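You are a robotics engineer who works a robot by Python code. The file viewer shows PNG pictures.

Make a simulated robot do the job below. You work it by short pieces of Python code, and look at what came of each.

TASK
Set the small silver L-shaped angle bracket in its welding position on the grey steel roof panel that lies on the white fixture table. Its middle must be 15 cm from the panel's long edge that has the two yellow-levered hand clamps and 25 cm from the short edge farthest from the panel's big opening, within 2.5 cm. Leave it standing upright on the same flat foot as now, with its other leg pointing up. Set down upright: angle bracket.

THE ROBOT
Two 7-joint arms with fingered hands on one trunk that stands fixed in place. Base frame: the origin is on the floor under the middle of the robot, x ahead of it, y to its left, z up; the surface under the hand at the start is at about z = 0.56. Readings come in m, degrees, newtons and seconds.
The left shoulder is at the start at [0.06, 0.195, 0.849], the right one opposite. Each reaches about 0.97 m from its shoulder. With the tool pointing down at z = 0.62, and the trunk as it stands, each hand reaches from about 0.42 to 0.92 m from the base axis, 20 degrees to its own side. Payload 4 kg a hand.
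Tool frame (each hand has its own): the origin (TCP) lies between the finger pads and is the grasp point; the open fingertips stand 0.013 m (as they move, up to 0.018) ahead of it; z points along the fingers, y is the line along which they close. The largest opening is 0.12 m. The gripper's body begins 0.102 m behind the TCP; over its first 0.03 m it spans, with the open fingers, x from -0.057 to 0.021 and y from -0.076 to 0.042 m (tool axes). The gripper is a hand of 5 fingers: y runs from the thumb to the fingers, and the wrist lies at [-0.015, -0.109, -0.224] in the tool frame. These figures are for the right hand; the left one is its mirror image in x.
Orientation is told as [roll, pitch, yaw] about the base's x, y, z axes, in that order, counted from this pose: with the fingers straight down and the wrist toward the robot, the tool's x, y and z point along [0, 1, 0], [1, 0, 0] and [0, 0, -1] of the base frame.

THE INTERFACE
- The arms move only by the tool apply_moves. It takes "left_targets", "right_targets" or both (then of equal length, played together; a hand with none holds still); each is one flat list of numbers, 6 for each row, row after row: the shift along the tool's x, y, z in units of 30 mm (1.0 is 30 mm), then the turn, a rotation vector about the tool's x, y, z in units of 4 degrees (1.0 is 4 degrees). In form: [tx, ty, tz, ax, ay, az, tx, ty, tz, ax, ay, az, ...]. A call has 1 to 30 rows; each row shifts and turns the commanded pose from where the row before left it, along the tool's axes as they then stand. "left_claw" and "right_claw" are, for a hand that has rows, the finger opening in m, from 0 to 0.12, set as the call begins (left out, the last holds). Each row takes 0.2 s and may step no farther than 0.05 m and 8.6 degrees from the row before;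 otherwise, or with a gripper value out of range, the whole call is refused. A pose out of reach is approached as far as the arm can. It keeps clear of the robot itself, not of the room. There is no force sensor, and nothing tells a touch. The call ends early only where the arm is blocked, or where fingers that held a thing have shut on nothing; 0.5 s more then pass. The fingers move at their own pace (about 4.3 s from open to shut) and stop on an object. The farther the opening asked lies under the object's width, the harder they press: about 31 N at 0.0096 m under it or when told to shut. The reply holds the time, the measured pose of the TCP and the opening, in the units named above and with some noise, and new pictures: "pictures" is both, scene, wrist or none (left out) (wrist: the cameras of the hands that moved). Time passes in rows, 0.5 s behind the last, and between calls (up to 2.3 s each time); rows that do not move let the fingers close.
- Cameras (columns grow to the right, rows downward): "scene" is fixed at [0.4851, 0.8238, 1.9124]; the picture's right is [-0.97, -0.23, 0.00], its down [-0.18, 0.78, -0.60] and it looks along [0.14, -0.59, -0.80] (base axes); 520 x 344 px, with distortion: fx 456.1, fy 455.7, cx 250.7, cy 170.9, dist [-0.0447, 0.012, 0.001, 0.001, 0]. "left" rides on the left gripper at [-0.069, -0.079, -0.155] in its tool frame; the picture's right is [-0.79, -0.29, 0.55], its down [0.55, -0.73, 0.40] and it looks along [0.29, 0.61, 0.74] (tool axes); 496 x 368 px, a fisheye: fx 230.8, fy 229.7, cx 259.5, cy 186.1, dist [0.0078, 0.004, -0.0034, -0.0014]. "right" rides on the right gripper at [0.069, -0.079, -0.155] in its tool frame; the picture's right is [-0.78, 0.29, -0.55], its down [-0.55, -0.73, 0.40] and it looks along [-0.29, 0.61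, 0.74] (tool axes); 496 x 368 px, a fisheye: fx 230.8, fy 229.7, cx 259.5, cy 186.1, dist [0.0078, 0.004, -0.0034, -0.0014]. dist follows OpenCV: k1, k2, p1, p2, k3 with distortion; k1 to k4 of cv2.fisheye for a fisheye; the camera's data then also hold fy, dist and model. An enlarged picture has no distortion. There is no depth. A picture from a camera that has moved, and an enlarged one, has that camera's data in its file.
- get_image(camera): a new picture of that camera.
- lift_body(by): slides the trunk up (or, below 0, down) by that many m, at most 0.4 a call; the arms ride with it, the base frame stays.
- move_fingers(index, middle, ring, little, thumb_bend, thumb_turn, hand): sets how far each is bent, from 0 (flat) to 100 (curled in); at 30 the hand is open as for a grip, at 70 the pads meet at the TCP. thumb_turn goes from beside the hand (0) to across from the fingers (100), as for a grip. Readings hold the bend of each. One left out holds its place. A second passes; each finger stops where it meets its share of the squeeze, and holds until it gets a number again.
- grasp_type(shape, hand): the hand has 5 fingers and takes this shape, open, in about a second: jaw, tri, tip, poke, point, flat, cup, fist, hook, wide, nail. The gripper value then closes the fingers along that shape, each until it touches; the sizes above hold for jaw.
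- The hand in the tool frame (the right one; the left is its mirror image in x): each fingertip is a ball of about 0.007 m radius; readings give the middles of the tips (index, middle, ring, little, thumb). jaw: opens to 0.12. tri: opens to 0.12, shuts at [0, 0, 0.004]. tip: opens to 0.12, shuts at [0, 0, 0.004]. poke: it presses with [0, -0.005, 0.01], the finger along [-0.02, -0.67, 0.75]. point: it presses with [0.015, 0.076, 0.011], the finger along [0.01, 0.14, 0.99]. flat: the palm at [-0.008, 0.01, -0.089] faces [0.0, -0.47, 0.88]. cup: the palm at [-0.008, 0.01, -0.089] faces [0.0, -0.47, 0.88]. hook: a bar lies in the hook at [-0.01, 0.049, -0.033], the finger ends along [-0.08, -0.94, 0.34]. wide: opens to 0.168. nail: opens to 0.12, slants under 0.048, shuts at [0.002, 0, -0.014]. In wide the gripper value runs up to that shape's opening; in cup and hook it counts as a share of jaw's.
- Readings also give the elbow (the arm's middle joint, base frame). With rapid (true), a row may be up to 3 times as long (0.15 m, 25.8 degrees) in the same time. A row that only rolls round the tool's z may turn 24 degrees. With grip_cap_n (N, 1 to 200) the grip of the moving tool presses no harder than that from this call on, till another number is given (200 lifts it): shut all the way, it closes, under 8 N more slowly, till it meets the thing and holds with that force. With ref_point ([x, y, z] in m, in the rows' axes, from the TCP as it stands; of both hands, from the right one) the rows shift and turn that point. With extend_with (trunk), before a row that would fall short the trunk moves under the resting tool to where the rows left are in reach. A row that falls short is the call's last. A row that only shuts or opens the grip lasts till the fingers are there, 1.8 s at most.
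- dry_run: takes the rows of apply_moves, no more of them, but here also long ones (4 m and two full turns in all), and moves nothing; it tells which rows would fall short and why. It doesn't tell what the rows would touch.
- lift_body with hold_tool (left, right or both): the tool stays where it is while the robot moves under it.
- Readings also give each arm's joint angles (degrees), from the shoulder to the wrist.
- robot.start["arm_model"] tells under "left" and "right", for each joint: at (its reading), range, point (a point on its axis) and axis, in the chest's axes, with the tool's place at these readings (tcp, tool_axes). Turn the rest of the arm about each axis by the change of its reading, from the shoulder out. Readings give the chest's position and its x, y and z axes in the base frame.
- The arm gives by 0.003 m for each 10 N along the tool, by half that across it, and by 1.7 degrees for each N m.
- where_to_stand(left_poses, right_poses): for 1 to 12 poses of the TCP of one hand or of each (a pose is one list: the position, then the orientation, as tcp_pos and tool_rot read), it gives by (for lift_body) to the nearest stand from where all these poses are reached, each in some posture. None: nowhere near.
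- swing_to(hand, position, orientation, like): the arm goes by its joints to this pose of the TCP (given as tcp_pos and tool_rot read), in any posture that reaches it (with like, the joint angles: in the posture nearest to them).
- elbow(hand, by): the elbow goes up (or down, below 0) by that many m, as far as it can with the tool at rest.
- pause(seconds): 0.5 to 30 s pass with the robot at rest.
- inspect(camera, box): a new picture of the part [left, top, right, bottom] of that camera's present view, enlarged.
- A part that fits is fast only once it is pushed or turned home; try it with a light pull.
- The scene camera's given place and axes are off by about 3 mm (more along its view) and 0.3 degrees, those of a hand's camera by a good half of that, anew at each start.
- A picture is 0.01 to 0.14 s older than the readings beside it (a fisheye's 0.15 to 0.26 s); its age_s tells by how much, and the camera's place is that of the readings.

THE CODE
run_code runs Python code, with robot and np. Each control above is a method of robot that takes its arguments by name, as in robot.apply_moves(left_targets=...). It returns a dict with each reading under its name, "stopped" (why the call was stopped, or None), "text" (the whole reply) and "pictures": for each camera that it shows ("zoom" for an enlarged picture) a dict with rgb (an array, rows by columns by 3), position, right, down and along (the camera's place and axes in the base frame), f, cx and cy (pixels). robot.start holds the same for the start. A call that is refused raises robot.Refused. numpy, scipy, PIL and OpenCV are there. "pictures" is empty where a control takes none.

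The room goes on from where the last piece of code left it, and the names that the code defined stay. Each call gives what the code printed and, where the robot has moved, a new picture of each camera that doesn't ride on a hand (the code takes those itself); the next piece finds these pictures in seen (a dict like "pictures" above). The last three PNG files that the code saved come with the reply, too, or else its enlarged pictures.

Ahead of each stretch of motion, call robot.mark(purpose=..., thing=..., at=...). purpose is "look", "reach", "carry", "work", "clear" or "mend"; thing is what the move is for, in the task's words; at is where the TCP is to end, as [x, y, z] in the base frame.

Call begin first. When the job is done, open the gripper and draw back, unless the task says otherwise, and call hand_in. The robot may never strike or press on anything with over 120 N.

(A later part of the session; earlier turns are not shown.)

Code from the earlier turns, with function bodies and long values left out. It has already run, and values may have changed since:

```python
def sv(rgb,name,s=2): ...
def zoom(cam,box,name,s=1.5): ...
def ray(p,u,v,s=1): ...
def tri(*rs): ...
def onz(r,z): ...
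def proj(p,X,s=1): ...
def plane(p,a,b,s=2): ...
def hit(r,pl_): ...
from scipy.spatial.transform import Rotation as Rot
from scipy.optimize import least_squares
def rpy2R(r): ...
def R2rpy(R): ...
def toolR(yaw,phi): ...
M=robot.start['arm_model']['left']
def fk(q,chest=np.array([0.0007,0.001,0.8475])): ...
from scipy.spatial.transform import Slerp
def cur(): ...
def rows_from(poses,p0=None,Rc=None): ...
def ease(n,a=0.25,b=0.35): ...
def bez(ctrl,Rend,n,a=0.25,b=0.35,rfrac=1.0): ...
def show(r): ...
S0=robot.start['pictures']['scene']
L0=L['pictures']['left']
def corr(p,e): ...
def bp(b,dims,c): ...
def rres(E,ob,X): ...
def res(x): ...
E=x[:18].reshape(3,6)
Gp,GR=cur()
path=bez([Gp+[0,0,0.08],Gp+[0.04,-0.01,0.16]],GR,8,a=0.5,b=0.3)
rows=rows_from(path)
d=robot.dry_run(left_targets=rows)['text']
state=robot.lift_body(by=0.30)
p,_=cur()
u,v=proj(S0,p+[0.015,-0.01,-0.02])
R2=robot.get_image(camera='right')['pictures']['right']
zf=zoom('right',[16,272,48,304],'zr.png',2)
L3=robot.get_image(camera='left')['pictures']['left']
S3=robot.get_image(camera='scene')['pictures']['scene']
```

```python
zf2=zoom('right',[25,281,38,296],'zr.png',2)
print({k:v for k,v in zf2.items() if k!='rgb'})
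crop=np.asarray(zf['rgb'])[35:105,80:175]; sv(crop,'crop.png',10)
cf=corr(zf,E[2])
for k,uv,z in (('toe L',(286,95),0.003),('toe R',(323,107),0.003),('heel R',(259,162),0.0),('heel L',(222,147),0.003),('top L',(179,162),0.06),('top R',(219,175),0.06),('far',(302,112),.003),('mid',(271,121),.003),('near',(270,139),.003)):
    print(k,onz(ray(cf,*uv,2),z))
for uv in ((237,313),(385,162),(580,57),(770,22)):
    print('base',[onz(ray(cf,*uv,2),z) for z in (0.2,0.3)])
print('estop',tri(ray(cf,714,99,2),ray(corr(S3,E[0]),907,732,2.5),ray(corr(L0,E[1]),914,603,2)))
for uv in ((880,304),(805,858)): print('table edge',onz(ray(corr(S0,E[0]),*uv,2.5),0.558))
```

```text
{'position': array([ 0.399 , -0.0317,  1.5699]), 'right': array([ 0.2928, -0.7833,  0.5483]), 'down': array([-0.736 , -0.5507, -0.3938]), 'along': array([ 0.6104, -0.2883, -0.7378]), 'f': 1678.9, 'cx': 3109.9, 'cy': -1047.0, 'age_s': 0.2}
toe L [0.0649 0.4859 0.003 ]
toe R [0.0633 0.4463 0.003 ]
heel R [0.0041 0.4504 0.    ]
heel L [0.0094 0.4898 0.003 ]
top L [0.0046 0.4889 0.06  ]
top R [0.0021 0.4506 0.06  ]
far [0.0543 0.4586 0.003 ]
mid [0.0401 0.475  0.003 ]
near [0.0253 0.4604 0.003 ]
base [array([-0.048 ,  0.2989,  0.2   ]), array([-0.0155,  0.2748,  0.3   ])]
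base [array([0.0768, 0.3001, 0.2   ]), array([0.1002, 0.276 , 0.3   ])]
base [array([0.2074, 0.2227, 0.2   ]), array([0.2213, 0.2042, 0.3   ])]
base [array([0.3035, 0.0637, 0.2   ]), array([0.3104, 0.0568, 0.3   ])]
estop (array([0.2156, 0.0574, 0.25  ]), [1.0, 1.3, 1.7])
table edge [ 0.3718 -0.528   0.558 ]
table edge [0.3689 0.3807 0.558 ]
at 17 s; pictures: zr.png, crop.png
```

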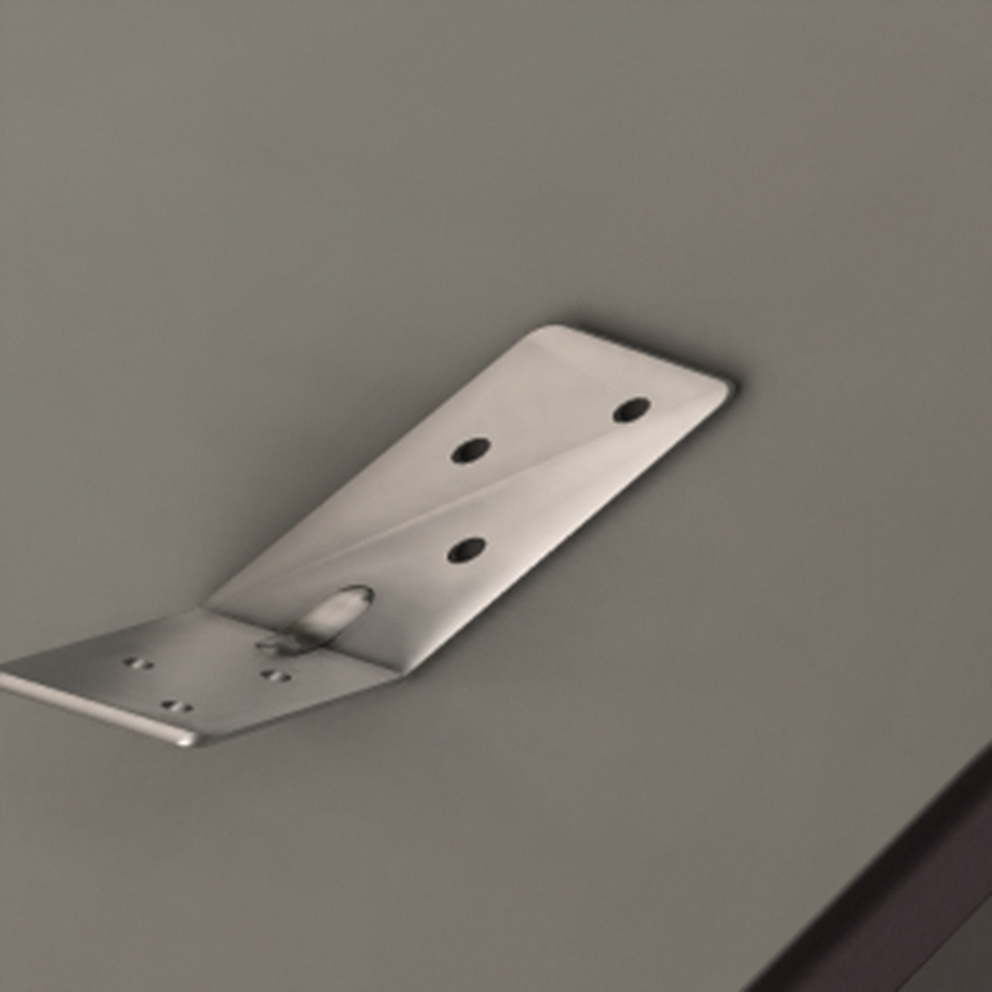

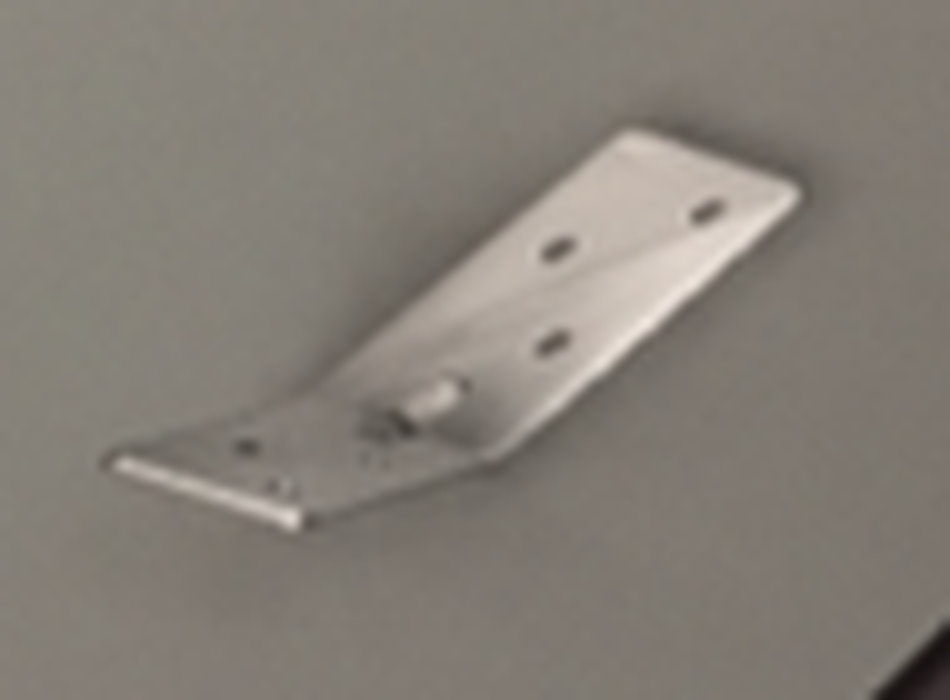

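```python
lo=np.array(M['range'])[:,0];hi=np.array(M['range'])[:,1]
def ik(p,Rt,dz,q0,w=1e-4,qref=None):
    ch=np.array([0.001,0.001,0.8476+dz]); qref=np.array(q0) if qref is None else qref
    def f(q):
        a,b,_=fk(q,ch)
        return np.r_[(a-p)*10,Rot.from_matrix(b@Rt.T).as_rotvec()*2,w*(q-qref)]
    s=least_squares(f,np.clip(q0,lo+1.1,hi-1.1),bounds=(lo+1,hi-1),max_nfev=60)
    return s.x,np.linalg.norm(s.fun[:6]),fk(s.x,ch)[2]
F=np.array([0.0055,0.470,0.042])
rng=np.random.default_rng(0)
for phi in (-30,):
    Rf=toolR(-4,phi)
    print(phi,robot.where_to_stand(left_poses=[[*F,*R2rpy(Rf)]])['text'])
    for dz in (0.0,-0.12,-0.25):
        print('dz',dz)
        for k in range(8):
            q,e,P=ik(F,Rf,dz,np.array([rng.uniform(40,120),rng.uniform(60,110),rng.uniform(-60,60),100,rng.uniform(-150,150),rng.uniform(-90,90),rng.uniform(-150,150)]))
            if e<0.01: print('  ',np.round(q),P[3],P[5])
    for yaw in (20,30,40,50):
        Rt=toolR(yaw,phi);P=np.r_[np.array([0.880,0.042])-0.026*Rt[:2,1],0.995]
        print(yaw,robot.where_to_stand(left_poses=[[*P,*R2rpy(Rt)],[P[0],P[1],1.03,*R2rpy(Rt)]])['text'],np.linalg.norm(P+Rt@np.array([0.015,-0.109,-0.224])-[0.06,0.195,1.148]))
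```

```text
-30 by: -0.5
dz 0.0
dz -0.12
   [ 121.   95.   39.   59.  -16.   54. -103.] [-0.0974  0.4681  0.566 ] [-0.0942  0.6022  0.2282]
   [  99.   93.   -4.   47.   41.   65. -126.] [0.005  0.5    0.5558] [-0.0941  0.6021  0.2282]
   [ 73. 114. -67.  68. -66. -97.  28.] [0.1221 0.4342 0.4737] [-0.0941  0.6021  0.2282]
   [ 108.   90.   -5.   65. -139.  -57.   38.] [-0.0503  0.4955  0.5756] [-0.0941  0.6021  0.2282]
dz -0.25
   [ 112.   68.   15.   82.   21.   52. -120.] [-0.0564  0.5293  0.5778] [-0.0941  0.6021  0.2282]
   [ 128.   73.   38.   88.   -9.   48. -100.] [-0.134   0.4904  0.5709] [-0.0941  0.6021  0.2282]
   [ 124.   71.   33.   86.   -1.   48. -105.] [-0.1147  0.5026  0.5753] [-0.0941  0.6021  0.2282]
   [  94.   69.  -22.   96. -120.  -63.   22.] [0.0236 0.5467 0.5718] [-0.0941  0.6021  0.2282]
   [ 128.   73.   38.   88.   -9.   48. -100.] [-0.134   0.4904  0.5709] [-0.0941  0.6021  0.2282]
   [ 111.   68.   15.   82.   22.   53. -121.] [-0.0537  0.5302  0.5776] [-0.0941  0.6021  0.2282]
20 by: 0.0 0.6563610666041181
30 by: 0.0 0.65121432356796
40 by: 0.0 0.6531992085327003
50 by: 0.0 0.6621922027289121
at 17 s; pictures: scene
```

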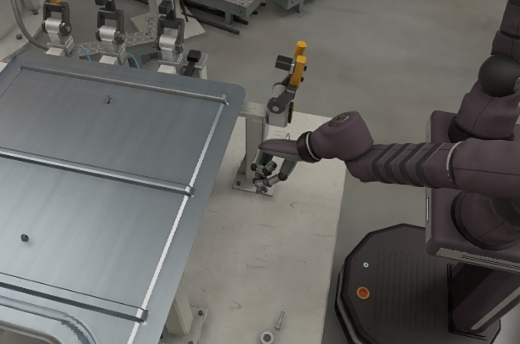

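```python
PHI=-30
Rf=toolR(-4,PHI); preF=F-0.09*Rf[:,2]; print(preF)
path=bez([[0.42,0.55,1.05],[0.05,0.62,0.85],preF+[0,0,0.5]],Rf,25,a=0.25,b=0.25,rfrac=0.55)
rows=rows_from(path)
q=np.array(state['left_joint angles'])
for p,Rt in path:
    q,e,P=ik(p,Rt,0.3,q); print(p,np.round(q),round(e,4),P[3],P[5])
st=np.diff(np.r_[0,ease(12,0.4,0.4)]); st=np.r_[st,np.zeros(len(path)-12)]
rrows=[float(v) for s in st for v in (0,-0.07*s/0.03,0,0,0,0)]
print(robot.dry_run(left_targets=rows,right_targets=rrows)['text'])
print(onz(ray(L0,420,600,2),0.57))
```

```text
[0.0086 0.5149 0.1199]
[0.5894 0.2354 1.0648] [  49.   16.   51.  135. -130.   27.   59.] 0.0 [0.1592 0.3753 1.4367] [0.4334 0.2105 1.2574]
[0.5814 0.2495 1.0639] [  53.   13.   52.  135. -131.   23.   62.] 0.0 [0.1453 0.3722 1.443 ] [0.4285 0.2287 1.2594]
[0.5681 0.2715 1.0619] [  61.   10.   54.  136. -135.   16.   67.] 0.0 [0.1258 0.3662 1.4514] [0.4198 0.2577 1.2617]
[0.5494 0.2994 1.0584] [  80.    8.   65.  135. -143.    7.   75.] 0.0001 [0.1044 0.3657 1.4555] [0.4071 0.2954 1.2628]
[0.5258 0.3308 1.0528] [ 105.    9.   84.  135. -147.    1.   78.] 0.0001 [0.0805 0.3768 1.4516] [0.3901 0.3389 1.2616]
[0.4982 0.363  1.0448] [ 121.   12.   92.  134. -150.   -6.   80.] 0.0 [0.0569 0.3877 1.4455] [0.3694 0.3849 1.2569]
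[0.4685 0.3937 1.0348] [ 128.   15.   92.  133. -154.  -13.   83.] 0.0 [0.0352 0.3994 1.4366] [0.346  0.4301 1.2486]
[0.4372 0.422  1.0227] [ 128.   19.   86.  129. -163.  -20.   90.] 0.037 [0.0158 0.4193 1.419 ] [0.3245 0.4758 1.2353]
[0.4046 0.4478 1.0088] [ 128.   21.   80.  126. -163.  -28.   90.] 0.0757 [0.0064 0.4279 1.4099] [0.3019 0.5201 1.2191]
[0.3711 0.4712 0.9929] [ 128.   11.   68.  129. -139.  -37.   69.] 0.0001 [0.0385 0.3921 1.4419] [0.2635 0.5529 1.2022]
[0.3368 0.492  0.975 ] [ 124.   16.   59.  125. -146.  -41.   75.] 0.0 [0.0214 0.4158 1.4226] [0.2326 0.5886 1.1797]
[0.3021 0.5102 0.9553] [ 122.   21.   51.  120. -152.  -46.   79.] 0.0 [0.0064 0.4369 1.4016] [0.2004 0.6214 1.1537]
[0.2672 0.5258 0.9336] [ 121.   26.   45.  115. -156.  -51.   83.] 0.0 [-0.0073  0.4561  1.3782] [0.1671 0.6509 1.1244]
[0.2325 0.5385 0.91  ] [ 121.   30.   41.  111. -159.  -54.   83.] 0.0 [-0.0215  0.4693  1.3573] [0.1328 0.6707 1.0962]
[0.1983 0.5485 0.8845] [ 122.   34.   38.  109. -161.  -55.   80.] 0.0 [-0.0373  0.4769  1.3397] [0.0986 0.6807 1.0707]
[0.1649 0.5555 0.8569] [ 123.   38.   35.  106. -163.  -56.   77.] 0.0 [-0.0528  0.4837  1.32  ] [0.0652 0.6877 1.0431]
[0.1328 0.5595 0.8272] [ 123.   41.   30.  104. -163.  -57.   72.] 0.0 [-0.0612  0.4907  1.3014] [0.0331 0.6917 1.0134]
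[0.1026 0.5602 0.7954] [ 122.   45.   26.  101. -163.  -57.   68.] 0.0 [-0.0702  0.4973  1.2796] [0.0029 0.6924 0.9816]
[0.0748 0.5575 0.7615] [ 122.   49.   23.   98. -163.  -57.   64.] 0.0 [-0.0797  0.5028  1.2548] [-0.0248  0.6897  0.9477]
[0.0509 0.5513 0.7263] [ 122.   53.   20.   94. -163.  -57.   61.] 0.0 [-0.0892  0.5066  1.2276] [-0.0488  0.6835  0.9125]
[0.0324 0.5424 0.6923] [ 122.   58.   17.   91. -163.  -56.   58.] 0.0 [-0.0975  0.5082  1.2004] [-0.0672  0.6746  0.8785]
[0.02   0.5324 0.6625] [ 122.   62.   16.   89. -163.  -55.   56.] 0.0 [-0.104   0.508   1.1759] [-0.0796  0.6646  0.8487]
[0.0129 0.5234 0.6394] [ 122.   65.   15.   87. -163.  -55.   54.] 0.0 [-0.1083  0.5068  1.1567] [-0.0867  0.6555  0.8256]
[0.0096 0.5171 0.6249] [ 122.   67.   15.   86. -163.  -54.   53.] 0.0 [-0.1106  0.5057  1.1445] [-0.0901  0.6493  0.8111]
[0.0086 0.5149 0.6199] [ 122.   68.   15.   85. -163.  -54.   53.] 0.0 [-0.1114  0.5052  1.1403] [-0.091   0.647   0.8061]
left hand would fall short: row 17, 18, 19, 20, 21, 22, 23, 24, 25 (row 17: joint 1, 2 at its end (1 is at the shoulder); short by 0.044 m and 0.0 degrees; another posture of the arm reaches the last pose; with extend_with the robot looks for a place from which the rows are in reach)
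left fingertips at the last pose, as now bent (base frame): [[0.008, 0.505, 0.619], [0.006, 0.516, 0.609], [0.003, 0.571, 0.669], [0.004, 0.586, 0.669], [0.015, 0.528, 0.618]]
right fingertips at the last pose, as now bent (base frame): [[0.474, -0.094, 1.413], [0.474, -0.111, 1.413], [0.475, -0.128, 1.418], [0.477, -0.143, 1.435], [0.34, -0.1, 1.416]]
[0.6465 0.9146 0.57  ]
at 17 s; pictures: scene
```

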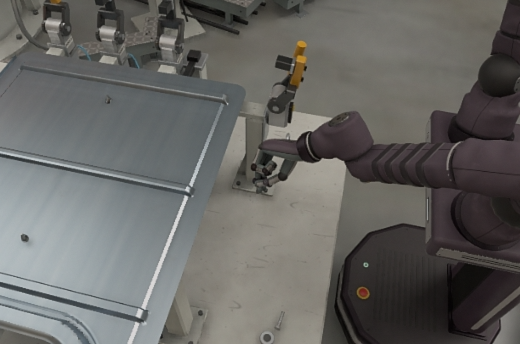

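```python
q0=np.array(state['left_joint angles'])
qT,e,P=ik(preF+[0,0,0.5],Rf,0.3,np.array([100,68,-5,85,35,58,-125.]));print(qT,e)
def jpath(q0,qT,dz,n,pT,RT,a=0.2,b=0.25,lead=None):
    ch=np.array([0.001,0.001,0.8476+dz]); p0,Rc=cur()
    a0,b0,_=fk(q0,ch);a1,b1,_=fk(qT,ch); out=[]
    for s in ease(n,a,b):
        sv_=np.full(7,s) if lead is None else s+np.array(lead)*s*(1-s)
        p,Rt,_=fk(q0+(qT-q0)*sv_,ch)
        p=p+(1-s)*(p0-a0)+s*(pT-a1)
        w=(1-s)*Rot.from_matrix(Rc@b0.T).as_rotvec()+s*Rot.from_matrix(RT@b1.T).as_rotvec()
        out.append((p,Rot.from_rotvec(w).as_matrix()@Rt))
    return out
def desc(path):
    p0,Rc=cur()
    for p,Rt in path:
        print(p,np.round(R2rpy(Rt)),round(np.linalg.norm(p-p0),3),round(np.degrees(Rot.from_matrix(Rc.T@Rt).magnitude()),1)); p0,Rc=p,Rt
path=jpath(q0,qT,0.3,30,preF+[0,0,0.5],Rf); desc(path)
```

```text
[ 100.1775   66.0667   -0.2183   74.7865   36.6275   63.5242 -124.462 ] 6.221297930045452e-06
[0.5926 0.2377 1.0624] [ 35.   1. -37.] 0.008 0.9
[0.5935 0.2585 1.0544] [ 35.   2. -35.] 0.022 2.5
[0.5925 0.2912 1.0408] [ 34.   5. -32.] 0.035 4.0
[0.5866 0.3329 1.0218] [ 33.   8. -28.] 0.046 5.2
[0.5734 0.379  0.9982] [ 32.  13. -25.] 0.053 6.1
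[0.5525 0.4248 0.9718] [ 30.  17. -21.] 0.057 6.6
[0.5252 0.4661 0.9448] [ 27.  23. -18.] 0.056 6.6
[0.4926 0.5017 0.918 ] [ 24.  28. -17.] 0.055 6.6
[0.456  0.5312 0.892 ] [ 20.  32. -16.] 0.054 6.5
[0.4166 0.5544 0.8673] [ 15.  37. -16.] 0.052 6.4
[0.3758 0.5714 0.844 ] [  9.  40. -17.] 0.05 6.3
[0.3345 0.5824 0.8226] [  3.  43. -19.] 0.048 6.2
[0.294  0.5879 0.8029] [ -5.  45. -22.] 0.045 6.1
[0.2551 0.5885 0.7851] [-13.  45. -26.] 0.043 5.9
[0.2187 0.585  0.7689] [-20.  44. -29.] 0.04 5.8
[0.1853 0.5781 0.7542] [-27.  42. -31.] 0.037 5.7
[0.1552 0.5688 0.7409] [-32.  40. -32.] 0.034 5.5
[0.1289 0.558  0.7285] [-36.  36. -32.] 0.031 5.4
[0.1061 0.5465 0.7168] [-39.  32. -31.] 0.028 5.4
[0.087  0.5352 0.7055] [-41.  28. -29.] 0.025 5.3
[0.071  0.5248 0.6944] [-42.  24. -26.] 0.022 5.3
[0.0578 0.5161 0.6832] [-42.  20. -23.] 0.019 5.3
[0.0469 0.5096 0.6718] [-42.  16. -19.] 0.017 5.3
[0.0377 0.5058 0.6604] [-40.  12. -16.] 0.015 5.3
[0.0299 0.5049 0.6495] [-38.   8. -12.] 0.014 5.1
[0.0231 0.5062 0.6395] [-36.   5.  -9.] 0.012 4.6
[0.0173 0.5089 0.6313] [-34.   3.  -7.] 0.01 3.9
[0.0127 0.5119 0.6251] [-32.   1.  -5.] 0.008 3.0
[0.0097 0.5141 0.6212] [-30.   0.  -4.] 0.005 1.9
[0.0086 0.5149 0.6199] [-30.   0.  -4.] 0.002 0.6
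at 17 s; pictures: none, as the robot has not moved
```

```python
def resample(dense,n,a=0.2,b=0.2,k=0.0055):
    p0,Rc=cur(); Ps=np.array([p0]+[p for p,_ in dense]); Rs=Rot.from_matrix([Rc]+[r for _,r in dense])
    dl=np.linalg.norm(np.diff(Ps,axis=0),axis=1); da=np.degrees((Rs[:-1].inv()*Rs[1:]).magnitude())
    s=np.r_[0,np.cumsum((dl**3+(k*da)**3)**(1/3)+1e-9)]; s/=s[-1]; sl=Slerp(s,Rs)
    return [(np.array([np.interp(e,s,Ps[:,j]) for j in range(3)]),sl(min(e,1)).as_matrix()) for e in ease(n,a,b)]
path=resample(jpath(q0,qT,0.3,150,preF+[0,0,0.5],Rf,0,0),30,0.15,0.2)
rows=rows_from(path)
st=np.diff(np.r_[0,ease(12,0.4,0.4)]); st=np.r_[st,np.zeros(len(path)-12)]
rrows=[float(v) for s in st for v in (0,-0.07*s/0.03,0,0,0,0)]
print(robot.dry_run(left_targets=rows,right_targets=rrows)['text'])
```

```text
left hand would fall short: row 7, 8, 9, 10, 11, 12, 13, 14 (row 7: joint 4, 5 at its end (1 is at the shoulder); short by 0.011 m and 1.0 degrees; another posture of the arm reaches the last pose; with extend_with the robot looks for a place from which the rows are in reach)
left fingertips at the last pose, as now bent (base frame): [[0.009, 0.505, 0.619], [0.007, 0.517, 0.609], [0.003, 0.571, 0.669], [0.004, 0.586, 0.669], [0.015, 0.528, 0.618]]
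right fingertips at the last pose, as now bent (base frame): [[0.474, -0.094, 1.413], [0.474, -0.111, 1.413], [0.475, -0.128, 1.418], [0.477, -0.143, 1.435], [0.34, -0.1, 1.416]]
at 17 s; pictures: scene
```

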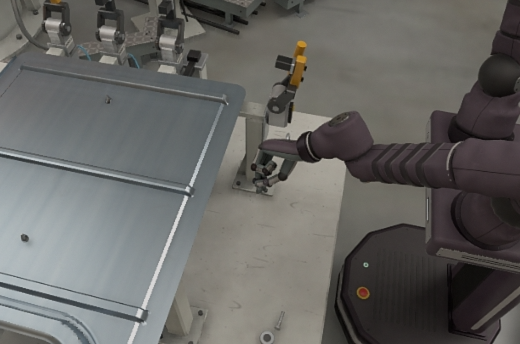

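```python
cands={}
for name,lead in {'a':[0,0,0,0,0.5,2,0],'b':[-0.5,-0.3,0.5,0.5,0.8,3,0],'c':[-1,-0.5,1,1,1,3,0],'d':[-1,-0.5,1,0.5,1,4,0.3]}.items():
    path=resample(jpath(q0,qT,0.3,150,preF+[0,0,0.5],Rf,0,0,lead),30,0.15,0.2)
    try: rows=rows_from(path)
    except AssertionError as ex: print(name,'steps',ex); continue
    cands[name]=(path,rows)
    print(name,robot.dry_run(left_targets=rows,right_targets=rrows)['text'].split('\n')[0])
    desc(path[2::3])
```

```text
a left hand would fall short: row 7, 8, 9, 10, 11, 12, 13, 14 (row 7: joint 4, 5 at its end (1 is at the shoulder); short by 0.011 m and 1.0 degrees; another posture of the arm reaches the last pose; with extend_with the robot looks for a place from which the rows are in reach)
[0.56   0.2462 1.0406] [ 32.  -1. -36.] 0.043 4.0
[0.4945 0.2781 0.9906] [ 25.  -3. -32.] 0.088 8.1
[0.4278 0.3106 0.9397] [ 17.  -4. -28.] 0.09 8.3
[0.361  0.3432 0.8888] [  9.  -5. -25.] 0.09 8.3
[0.2942 0.3757 0.8378] [  2.  -5. -20.] 0.09 8.3
[0.2274 0.4083 0.7869] [ -6.  -5. -16.] 0.09 8.3
[0.1607 0.4408 0.7359] [-13.  -4. -12.] 0.09 8.3
[0.0939 0.4733 0.685 ] [-21.  -2.  -9.] 0.09 8.3
[0.0336 0.5027 0.639 ] [-27.  -1.  -5.] 0.081 7.5
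[0.0086 0.5149 0.6199] [-30.   0.  -4.] 0.034 3.1
b left hand would fall short: row 7, 8, 9, 10, 11, 12, 13, 14 (row 7: joint 4, 5 at its end (1 is at the shoulder); short by 0.011 m and 1.0 degrees; another posture of the arm reaches the last pose; with extend_with the robot looks for a place from which the rows are in reach)
[0.56   0.2462 1.0406] [ 32.  -1. -36.] 0.043 4.0
[0.4945 0.2781 0.9906] [ 25.  -3. -32.] 0.088 8.1
[0.4278 0.3106 0.9397] [ 17.  -4. -28.] 0.09 8.3
[0.361  0.3432 0.8888] [  9.  -5. -25.] 0.09 8.3
[0.2942 0.3757 0.8378] [  2.  -5. -20.] 0.09 8.3
[0.2274 0.4083 0.7869] [ -6.  -5. -16.] 0.09 8.3
[0.1607 0.4408 0.7359] [-13.  -4. -12.] 0.09 8.3
[0.0939 0.4733 0.685 ] [-21.  -2.  -9.] 0.09 8.3
[0.0336 0.5027 0.639 ] [-27.  -1.  -5.] 0.081 7.5
[0.0086 0.5149 0.6199] [-30.   0.  -4.] 0.034 3.1
c left hand would fall short: row 7, 8, 9, 10, 11, 12, 13, 14 (row 7: joint 4, 5 at its end (1 is at the shoulder); short by 0.011 m and 1.0 degrees; another posture of the arm reaches the last pose; with extend_with the robot looks for a place from which the rows are in reach)
[0.56   0.2462 1.0406] [ 32.  -1. -36.] 0.043 4.0
[0.4945 0.2781 0.9906] [ 25.  -3. -32.] 0.088 8.1
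[0.4278 0.3106 0.9397] [ 17.  -4. -28.] 0.09 8.3
[0.361  0.3432 0.8888] [  9.  -5. -25.] 0.09 8.3
[0.2942 0.3757 0.8378] [  2.  -5. -20.] 0.09 8.3
[0.2274 0.4083 0.7869] [ -6.  -5. -16.] 0.09 8.3
[0.1607 0.4408 0.7359] [-13.  -4. -12.] 0.09 8.3
[0.0939 0.4733 0.685 ] [-21.  -2.  -9.] 0.09 8.3
[0.0336 0.5027 0.639 ] [-27.  -1.  -5.] 0.081 7.5
[0.0086 0.5149 0.6199] [-30.   0.  -4.] 0.034 3.1
d left hand would fall short: row 7, 8, 9, 10, 11, 12, 13, 14 (row 7: joint 4, 5 at its end (1 is at the shoulder); short by 0.011 m and 1.0 degrees; another posture of the arm reaches the last pose; with extend_with the robot looks for a place from which the rows are in reach)
[0.56   0.2462 1.0406] [ 32.  -1. -36.] 0.043 4.0
[0.4945 0.2781 0.9906] [ 25.  -3. -32.] 0.088 8.1
[0.4278 0.3106 0.9397] [ 17.  -4. -28.] 0.09 8.3
[0.361  0.3432 0.8888] [  9.  -5. -25.] 0.09 8.3
[0.2942 0.3757 0.8378] [  2.  -5. -20.] 0.09 8.3
[0.2274 0.4083 0.7869] [ -6.  -5. -16.] 0.09 8.3
[0.1607 0.4408 0.7359] [-13.  -4. -12.] 0.09 8.3
[0.0939 0.4733 0.685 ] [-21.  -2.  -9.] 0.09 8.3
[0.0336 0.5027 0.639 ] [-27.  -1.  -5.] 0.081 7.5
[0.0086 0.5149 0.6199] [-30.   0.  -4.] 0.034 3.1
at 17 s; pictures: scene
```

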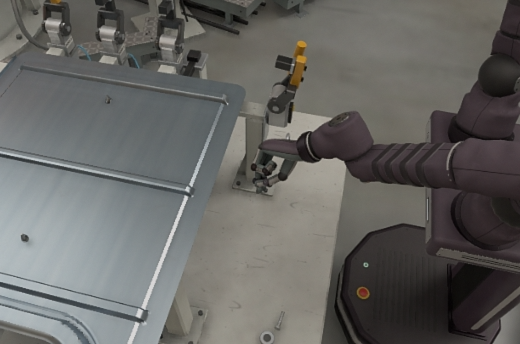

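```python
def ease(n,a=0.25,b=0.35):
    t=(np.arange(n)+0.5)/n; v=np.minimum(1,np.minimum(t/max(a,1e-9),(1-t)/max(b,1e-9))); v=np.sin(v*np.pi/2); return np.cumsum(v)/v.sum()
cands={}
for name,lead in {'0':[0]*7,'a':[0,0,0,0,0.5,2,0],'b':[0,0,0,0,0.6,3,0]}.items():
    path=resample(jpath(q0,qT,0.3,150,preF+[0,0,0.5],Rf,0,0,lead),26,0.15,0.2)
    try: rows=rows_from(path)
    except AssertionError as ex: print(name,'steps',ex); continue
    cands[name]=(path,rows)
    print(name,robot.dry_run(left_targets=rows,right_targets=rrows[:len(rows)])['text'].split('\n')[0])
    desc(path[1::3])
```

```text
0 steps (array([ 0.0049, -0.0054,  0.0243]), array([-8.5839,  0.5196, -0.0035]))
a steps (array([-0.0103, -0.0111,  0.0375]), array([ 2.8674, -7.1392,  4.1254]))
b steps (array([ 0.0153, -0.0321,  0.0382]), array([ 7.4118, -1.7783, -2.6199]))
at 17 s; pictures: none, as the robot has not moved
```

```python
for name,lead in {'0':[0]*7,'a':[0,0,0,0,0.5,2,0],'b':[0,0,0,0,0.6,3,0]}.items():
    path=resample(jpath(q0,qT,0.3,150,preF+[0,0,0.5],Rf,0,0,lead),30,0.15,0.2)
    try: rows=rows_from(path)
    except AssertionError as ex: print(name,'steps',ex); continue
    cands[name]=(path,rows)
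    print(name,robot.dry_run(left_targets=rows,right_targets=rrows[:len(rows)])['text'].split('\n')[0])
    desc(path[2::3])
```

```text
0 every row is in reach
[0.5929 0.2856 1.0432] [ 34.   4. -32.] 0.059 6.7
[0.5687 0.3913 0.9914] [ 31.  14. -24.] 0.12 13.7
[0.5116 0.4822 0.9332] [ 26.  25. -18.] 0.122 14.3
[0.4286 0.5481 0.8745] [ 17.  35. -16.] 0.121 14.7
[0.3285 0.5835 0.8196] [  2.  43. -20.] 0.12 15.2
[0.2226 0.5855 0.7706] [-19.  44. -28.] 0.117 16.2
[0.1257 0.5565 0.7269] [-37.  36. -32.] 0.11 17.8
[0.057  0.5156 0.6824] [-42.  20. -23.] 0.092 20.4
[0.0219 0.5067 0.6379] [-35.   5.  -9.] 0.057 20.4
[0.0086 0.5149 0.6199] [-30.   0.  -4.] 0.024 8.6
a steps (array([0.0015, 0.003 , 0.022 ]), array([-5.1292, -4.948 ,  4.7151]))
b steps (array([-0.0111, -0.0097,  0.0328]), array([ 3.504 , -6.4759,  4.5927]))
at 17 s; pictures: scene
```

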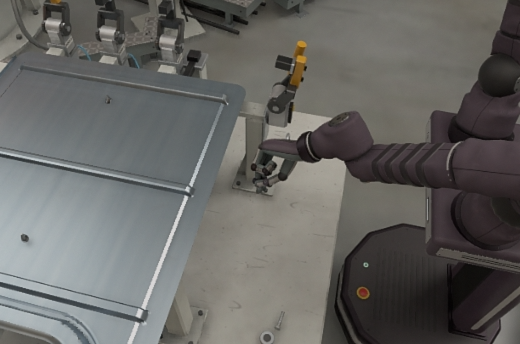

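```python
robot.mark(purpose='mend',thing='angle bracket',at=[float(v) for v in F])
state=robot.apply_moves(left_targets=cands['0'][1],right_targets=rrows,left_claw=0.05); show(state); print(state['right_joint angles'],state['right_elbow'])
L4=robot.get_image(camera='left')['pictures']['left']; sv(L4['rgb'],'l.png')
u,v=proj(L4,[0.03,0.468,0.02]); print(u,v)
zl8=zoom('left',[int(u-25),int(v-25),int(u+25),int(v+25)],'zl.png',2)
R4=robot.get_image(camera='right')['pictures']['right']; sv(R4['rgb'],'r.png')
```

```text
stopped None
t 24.1
left_tcp_pos [0.0066, 0.5138, 0.6202]
left_tool_rot [-30.1, -0.2, -4.2]
left_width 0.0511
left_bend [53.0, 53.0, 95.0, 96.0, 54.0, 100.0]
left_fingertips [[-0.0089, 0.0322, 0.0042], [0.0097, 0.0319, 0.0046], [0.0241, -0.0103, -0.066], [0.0365, -0.0107, -0.074], [0.0006, -0.0332, 0.0053]]
left_joint angles [126.1, 70.0, 39.8, 83.5, -7.2, 53.6, -98.2]
left_elbow [-0.1222, 0.5008, 1.1373]
right_tcp_pos [0.4063, -0.1004, 1.4173]
chest position [-0.0003, 0.0015, 1.1489]
[-42.0, -8.7, 10.0, 98.2, -39.0, 81.3, 48.2] [0.0415, -0.3209, 1.4815]
288.3572886436472 304.53403718581353
at 24 s; pictures: scene, l.png, zl.png, r.png
```

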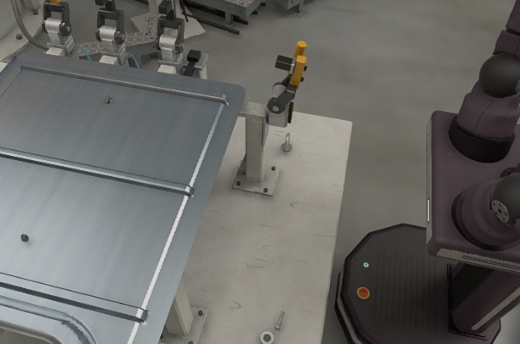

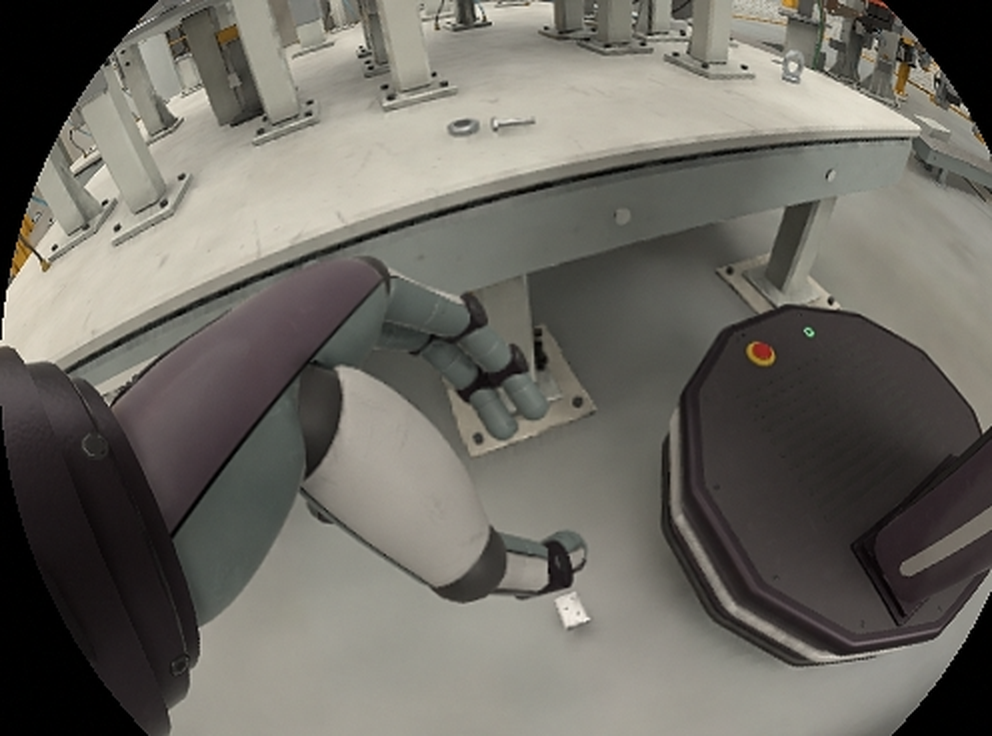

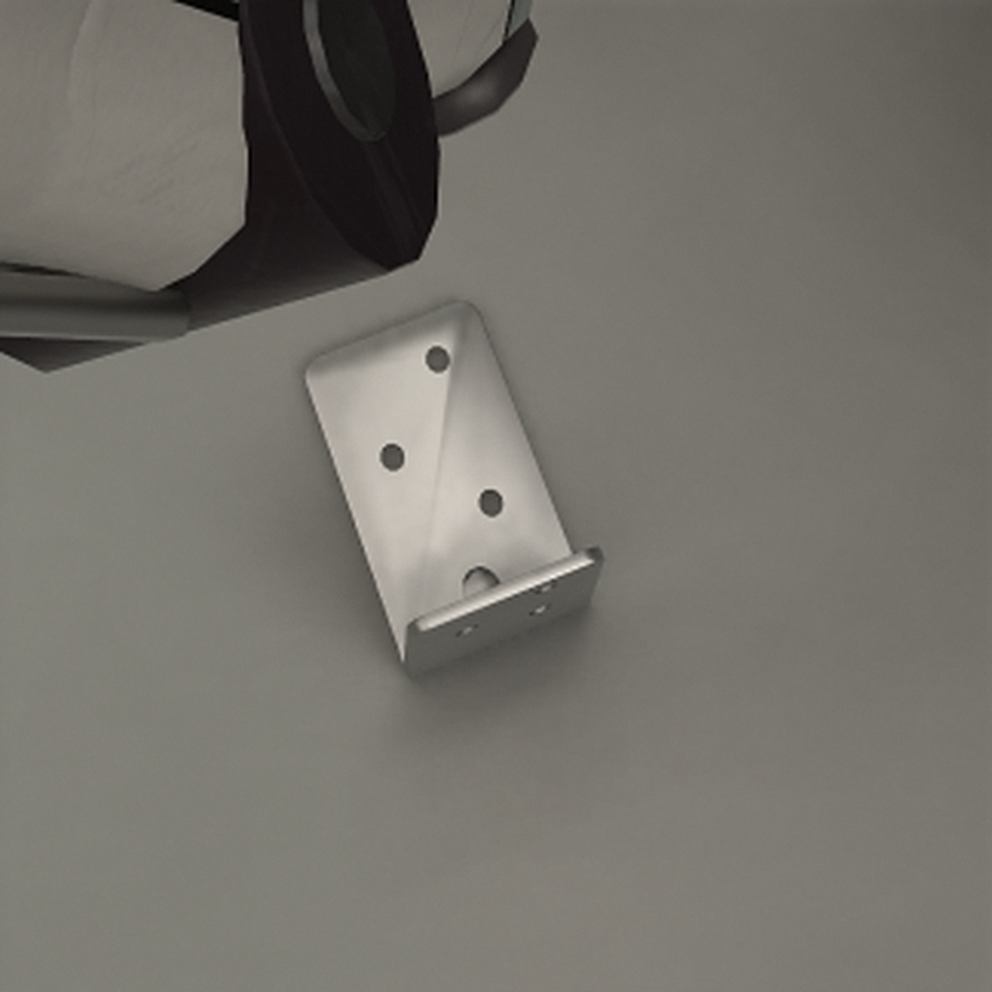

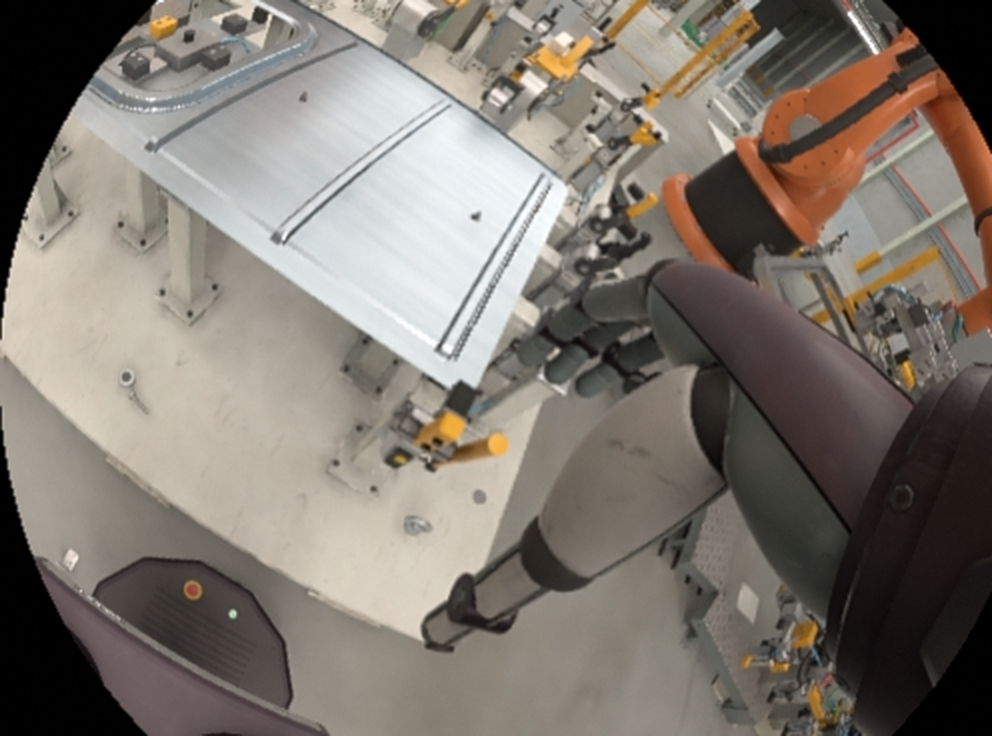

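```python
c8=corr(zl8,E[1])
for k,uv,z in (('toe L',(299,360),0.003),('toe R',(474,293),0.003),('heel R',(590,610),0.0),('heel L',(408,679),0.0),('top L',(412,629),0.06),('top R',(603,551),0.06)):
    print(k,onz(ray(c8,*uv,2),z))
d=robot.dry_run(left_targets=rows_from(bez([F+[0,0,0.52]],Rf,6)))['text']; print(d)
assert d.startswith('every row')
state=robot.lift_body(by=-0.4); print(state['stopped'])
assert state['stopped'] is None
state=robot.lift_body(by=-0.12); show(state)
L5=robot.get_image(camera='left')['pictures']['left']; sv(L5['rgb'],'l.png')
u,v=proj(L5,[0.02,0.47,0.03]); print(u,v)
zl9=zoom('left',[int(u-55),int(v-55),int(u+55),int(v+55)],'zl.png',2)
```

```text
toe L [0.0661 0.4913 0.003 ]
toe R [0.0638 0.4513 0.003 ]
heel R [0.0028 0.4549 0.    ]
heel L [0.0055 0.4943 0.    ]
top L [0.0067 0.4935 0.06  ]
top R [0.0049 0.4545 0.06  ]
every row is in reach
left fingertips at the last pose, as now bent (base frame): [[0.038, 0.457, 0.561], [0.039, 0.473, 0.552], [0.001, 0.524, 0.606], [0.001, 0.539, 0.606], [-0.026, 0.47, 0.557]]
None
stopped None
t 31.4
left_tcp_pos [0.0091, 0.5131, 0.1022]
left_tool_rot [-30.1, -0.1, -4.2]
left_width 0.0511
left_bend [53.0, 53.0, 95.0, 96.0, 54.0, 100.0]
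left_fingertips [[-0.0089, 0.0322, 0.0042], [0.0097, 0.0319, 0.0046], [0.0241, -0.0103, -0.066], [0.0365, -0.0107, -0.074], [0.0006, -0.0332, 0.0053]]
left_joint angles [126.2, 69.8, 39.8, 83.8, -7.1, 53.5, -98.2]
left_elbow [-0.1186, 0.4992, 0.6168]
right_tcp_pos [0.407, -0.1006, 0.8994]
chest position [-0.0005, 0.0006, 0.6276]
303.0112143746954 241.55417131511317
at 31 s; pictures: scene, l.png, zl.png
```

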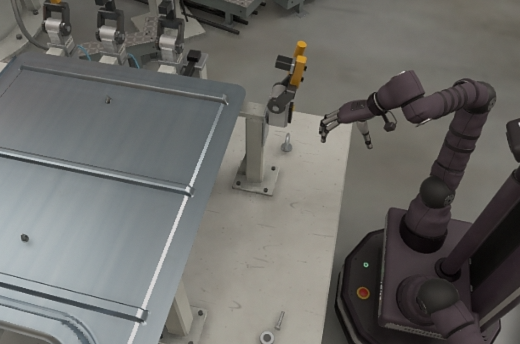

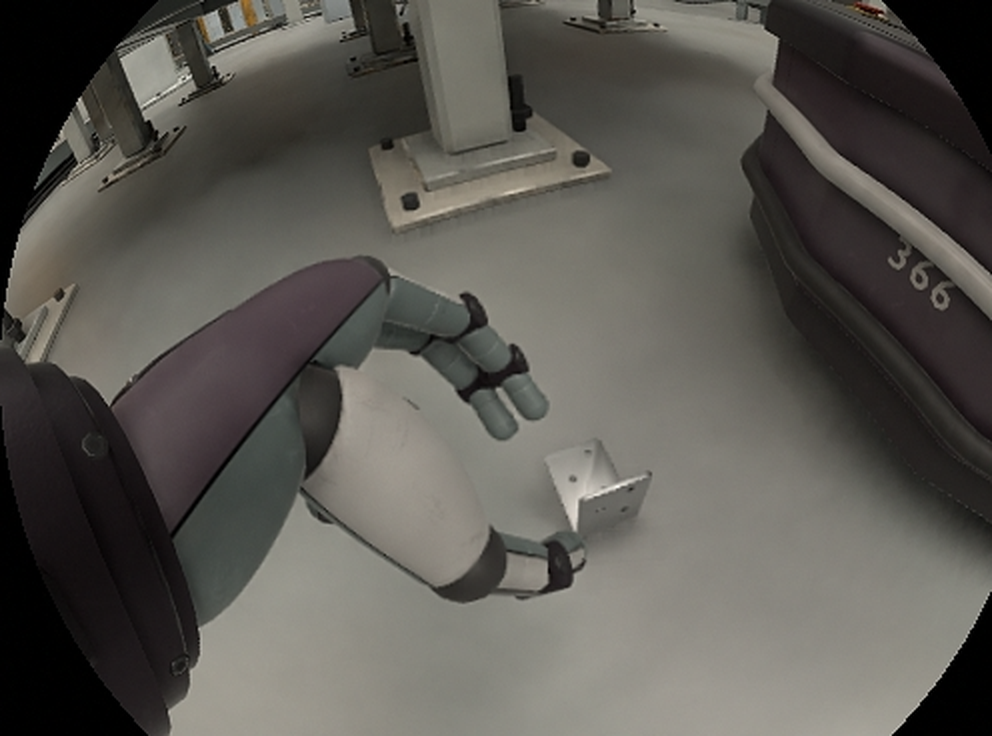

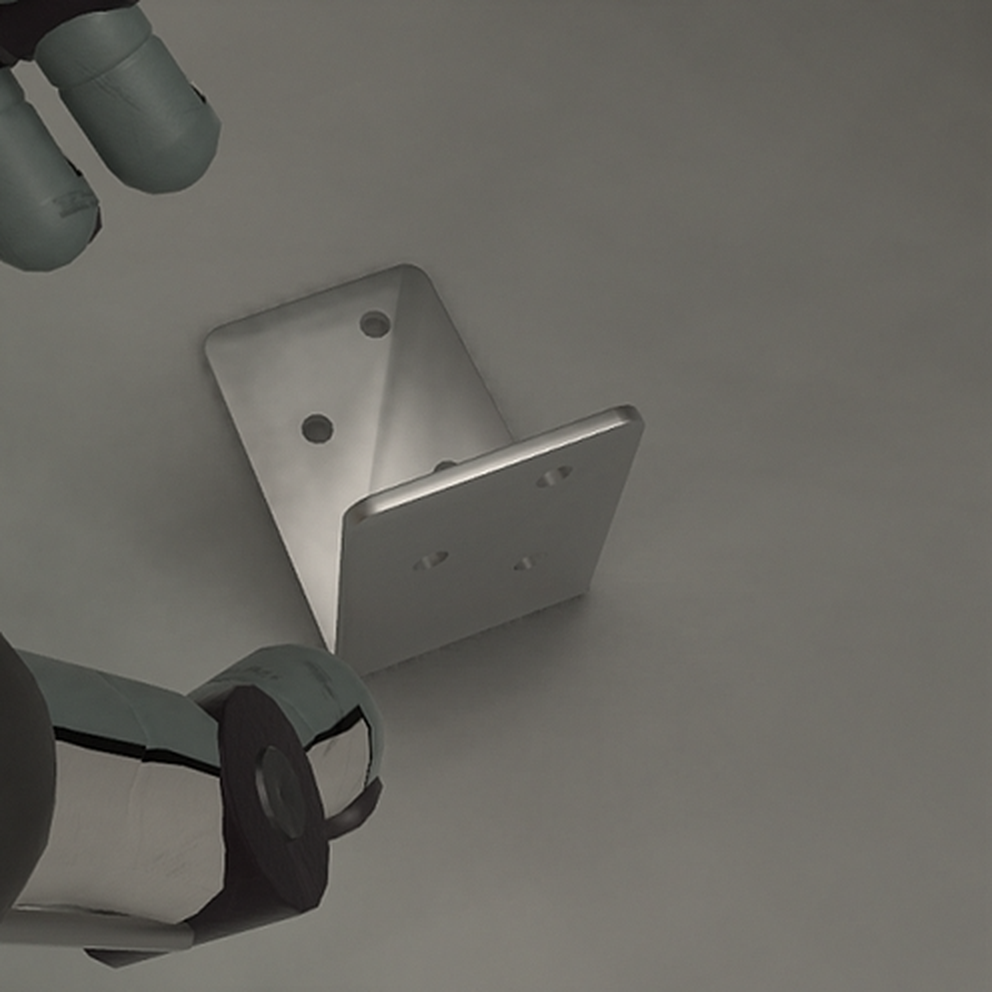

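```python
c9=corr(zl9,E[1])
for k,uv,z in (('toe L',(197,333),0.003),('toe R',(420,257),0.003),('heel R',(587,594),0.0),('top L mid',(345,514),0.06),('top R mid',(643,407),0.06)):
    print(k,onz(ray(c9,*uv,2),z),onz(ray(zl9,*uv,2),z))
p0,Rc=cur()
for t in (0,1,4): print(proj(c9,p0+Rc@state['left_fingertips'][t],2),proj(zl9,p0+Rc@state['left_fingertips'][t],2))
```

```text
toe L [0.0652 0.49   0.003 ] [0.0644 0.4913 0.003 ]
toe R [0.0632 0.4499 0.003 ] [0.0624 0.451  0.003 ]
heel R [0.0033 0.453  0.    ] [0.0022 0.4542 0.    ]
top L mid [0.0068 0.4928 0.06  ] [0.006  0.4941 0.06  ]
top R mid [0.0048 0.453  0.06  ] [0.004  0.4541 0.06  ]
[156.3076 125.2048] [165.2321 118.82  ]
[ 31.8846 213.5966] [ 41.5514 206.4982]
[299.9541 733.158 ] [309.4718 719.353 ]
at 31 s; pictures: none, as the robot has not moved
```

```python
Rf=toolR(-2.9,PHI); F=np.array([0.0055,0.4733,0.040])-0.004*Rf[:,2]
rows=rows_from(bez([F],Rf,6,0.3,0.5,0.6)); d=robot.dry_run(left_targets=rows)['text']; print(d); assert d.startswith('every row')
robot.mark(purpose='mend',thing='angle bracket',at=[float(v) for v in F])
state=robot.apply_moves(left_targets=rows,left_claw=0.028); show(state)
z10=zoom('left',[215,160,355,300],'a.png',2)
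print(F, np.array(state['left_tcp_pos'])-F)
for X in ([0.0068,0.4928,0.06],[0.0048,0.453,0.06],[0.0632,0.4499,0.003]): print(proj(corr(z10,E[1]),X,2))
```

```text
every row is in reach
left fingertips at the last pose, as now bent (base frame): [[0.036, 0.464, 0.041], [0.037, 0.479, 0.032], [-0.003, 0.53, 0.087], [-0.003, 0.545, 0.087], [-0.028, 0.475, 0.038]]
stopped None
t 33.9
left_tcp_pos [0.0048, 0.4775, 0.0412]
left_tool_rot [-29.8, 0.0, -2.7]
left_width 0.0273
left_bend [61.0, 61.0, 95.0, 96.0, 61.0, 100.0]
left_fingertips [[-0.0093, 0.0205, 0.0052], [0.0091, 0.0207, 0.0055], [0.0241, -0.0103, -0.066], [0.0365, -0.0107, -0.074], [0.0003, -0.0217, 0.0037]]
left_joint angles [120.7, 75.7, 29.7, 78.6, 2.7, 49.9, -108.3]
left_elbow [-0.1003, 0.5053, 0.5741]
right_tcp_pos [0.4081, -0.1007, 0.8976]
chest position [-0.0002, 0.0009, 0.6294]
[0.0056 0.4753 0.0435] [-0.0008  0.0022 -0.0023]
[209.1928 458.1511]
[530.549  358.3942]
[390.515  256.1345]
at 34 s; pictures: scene, a.png
```

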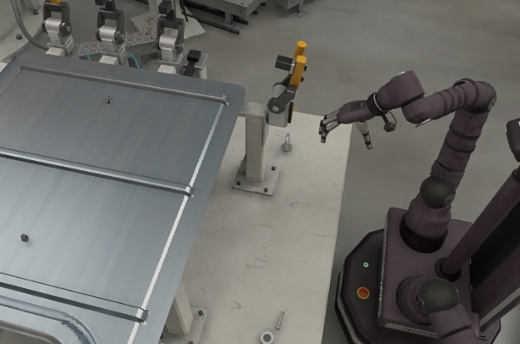

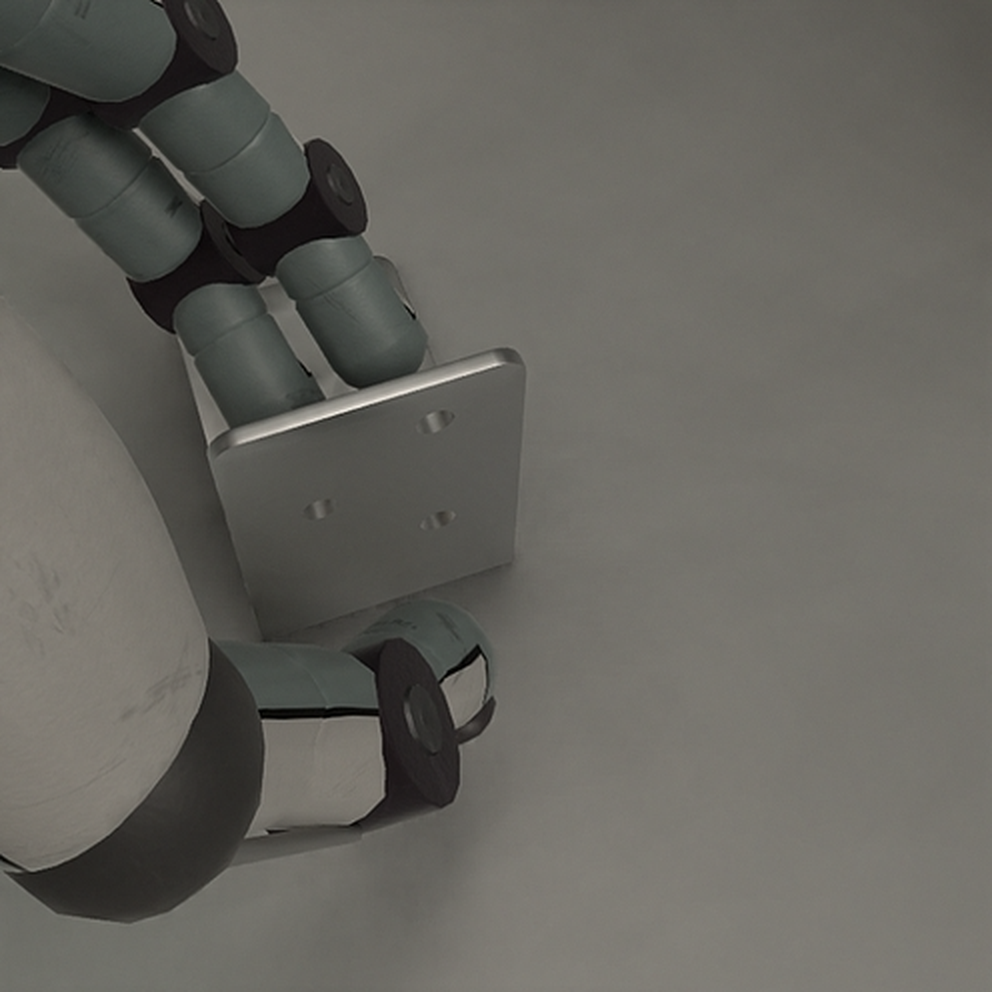

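```python
state=robot.apply_moves(left_targets=[0]*6,left_claw=0.0,grip_cap_n=7.5); show(state)
z11=zoom('left',[215,160,355,300],'a.png',2)
def tips(r): return r['t'],r['left_width'],r['left_bend'],[r['left_fingertips'][i] for i in (0,1,4)]
state=robot.pause(seconds=1.5); print(tips(state))
z12=zoom('left',[215,160,355,300],'b.png',2)
```

```text
stopped None
t 35.6
left_tcp_pos [0.0046, 0.4774, 0.0414]
left_tool_rot [-29.8, 0.0, -2.7]
left_width 0.0
left_bend [70.0, 70.0, 97.0, 98.0, 70.0, 100.0]
left_fingertips [[-0.009, 0.0052, 0.0048], [0.008, 0.0066, 0.0048], [0.0241, -0.0098, -0.0699], [0.0376, -0.0102, -0.0766], [0.0001, -0.0085, 0.0043]]
left_joint angles [120.7, 75.6, 29.7, 78.6, 2.7, 49.9, -108.3]
left_elbow [-0.1025, 0.5039, 0.5717]
right_tcp_pos [0.4081, -0.1007, 0.8975]
chest position [-0.0002, 0.0009, 0.6294]
(37.1, 0.0, [70.0, 70.0, 100.0, 100.0, 69.0, 100.0], [[-0.0075, 0.0045, 0.0055], [0.0086, 0.0052, 0.0048], [0.0001, -0.0085, 0.0043]])
at 37 s; pictures: scene, a.png, b.png
```

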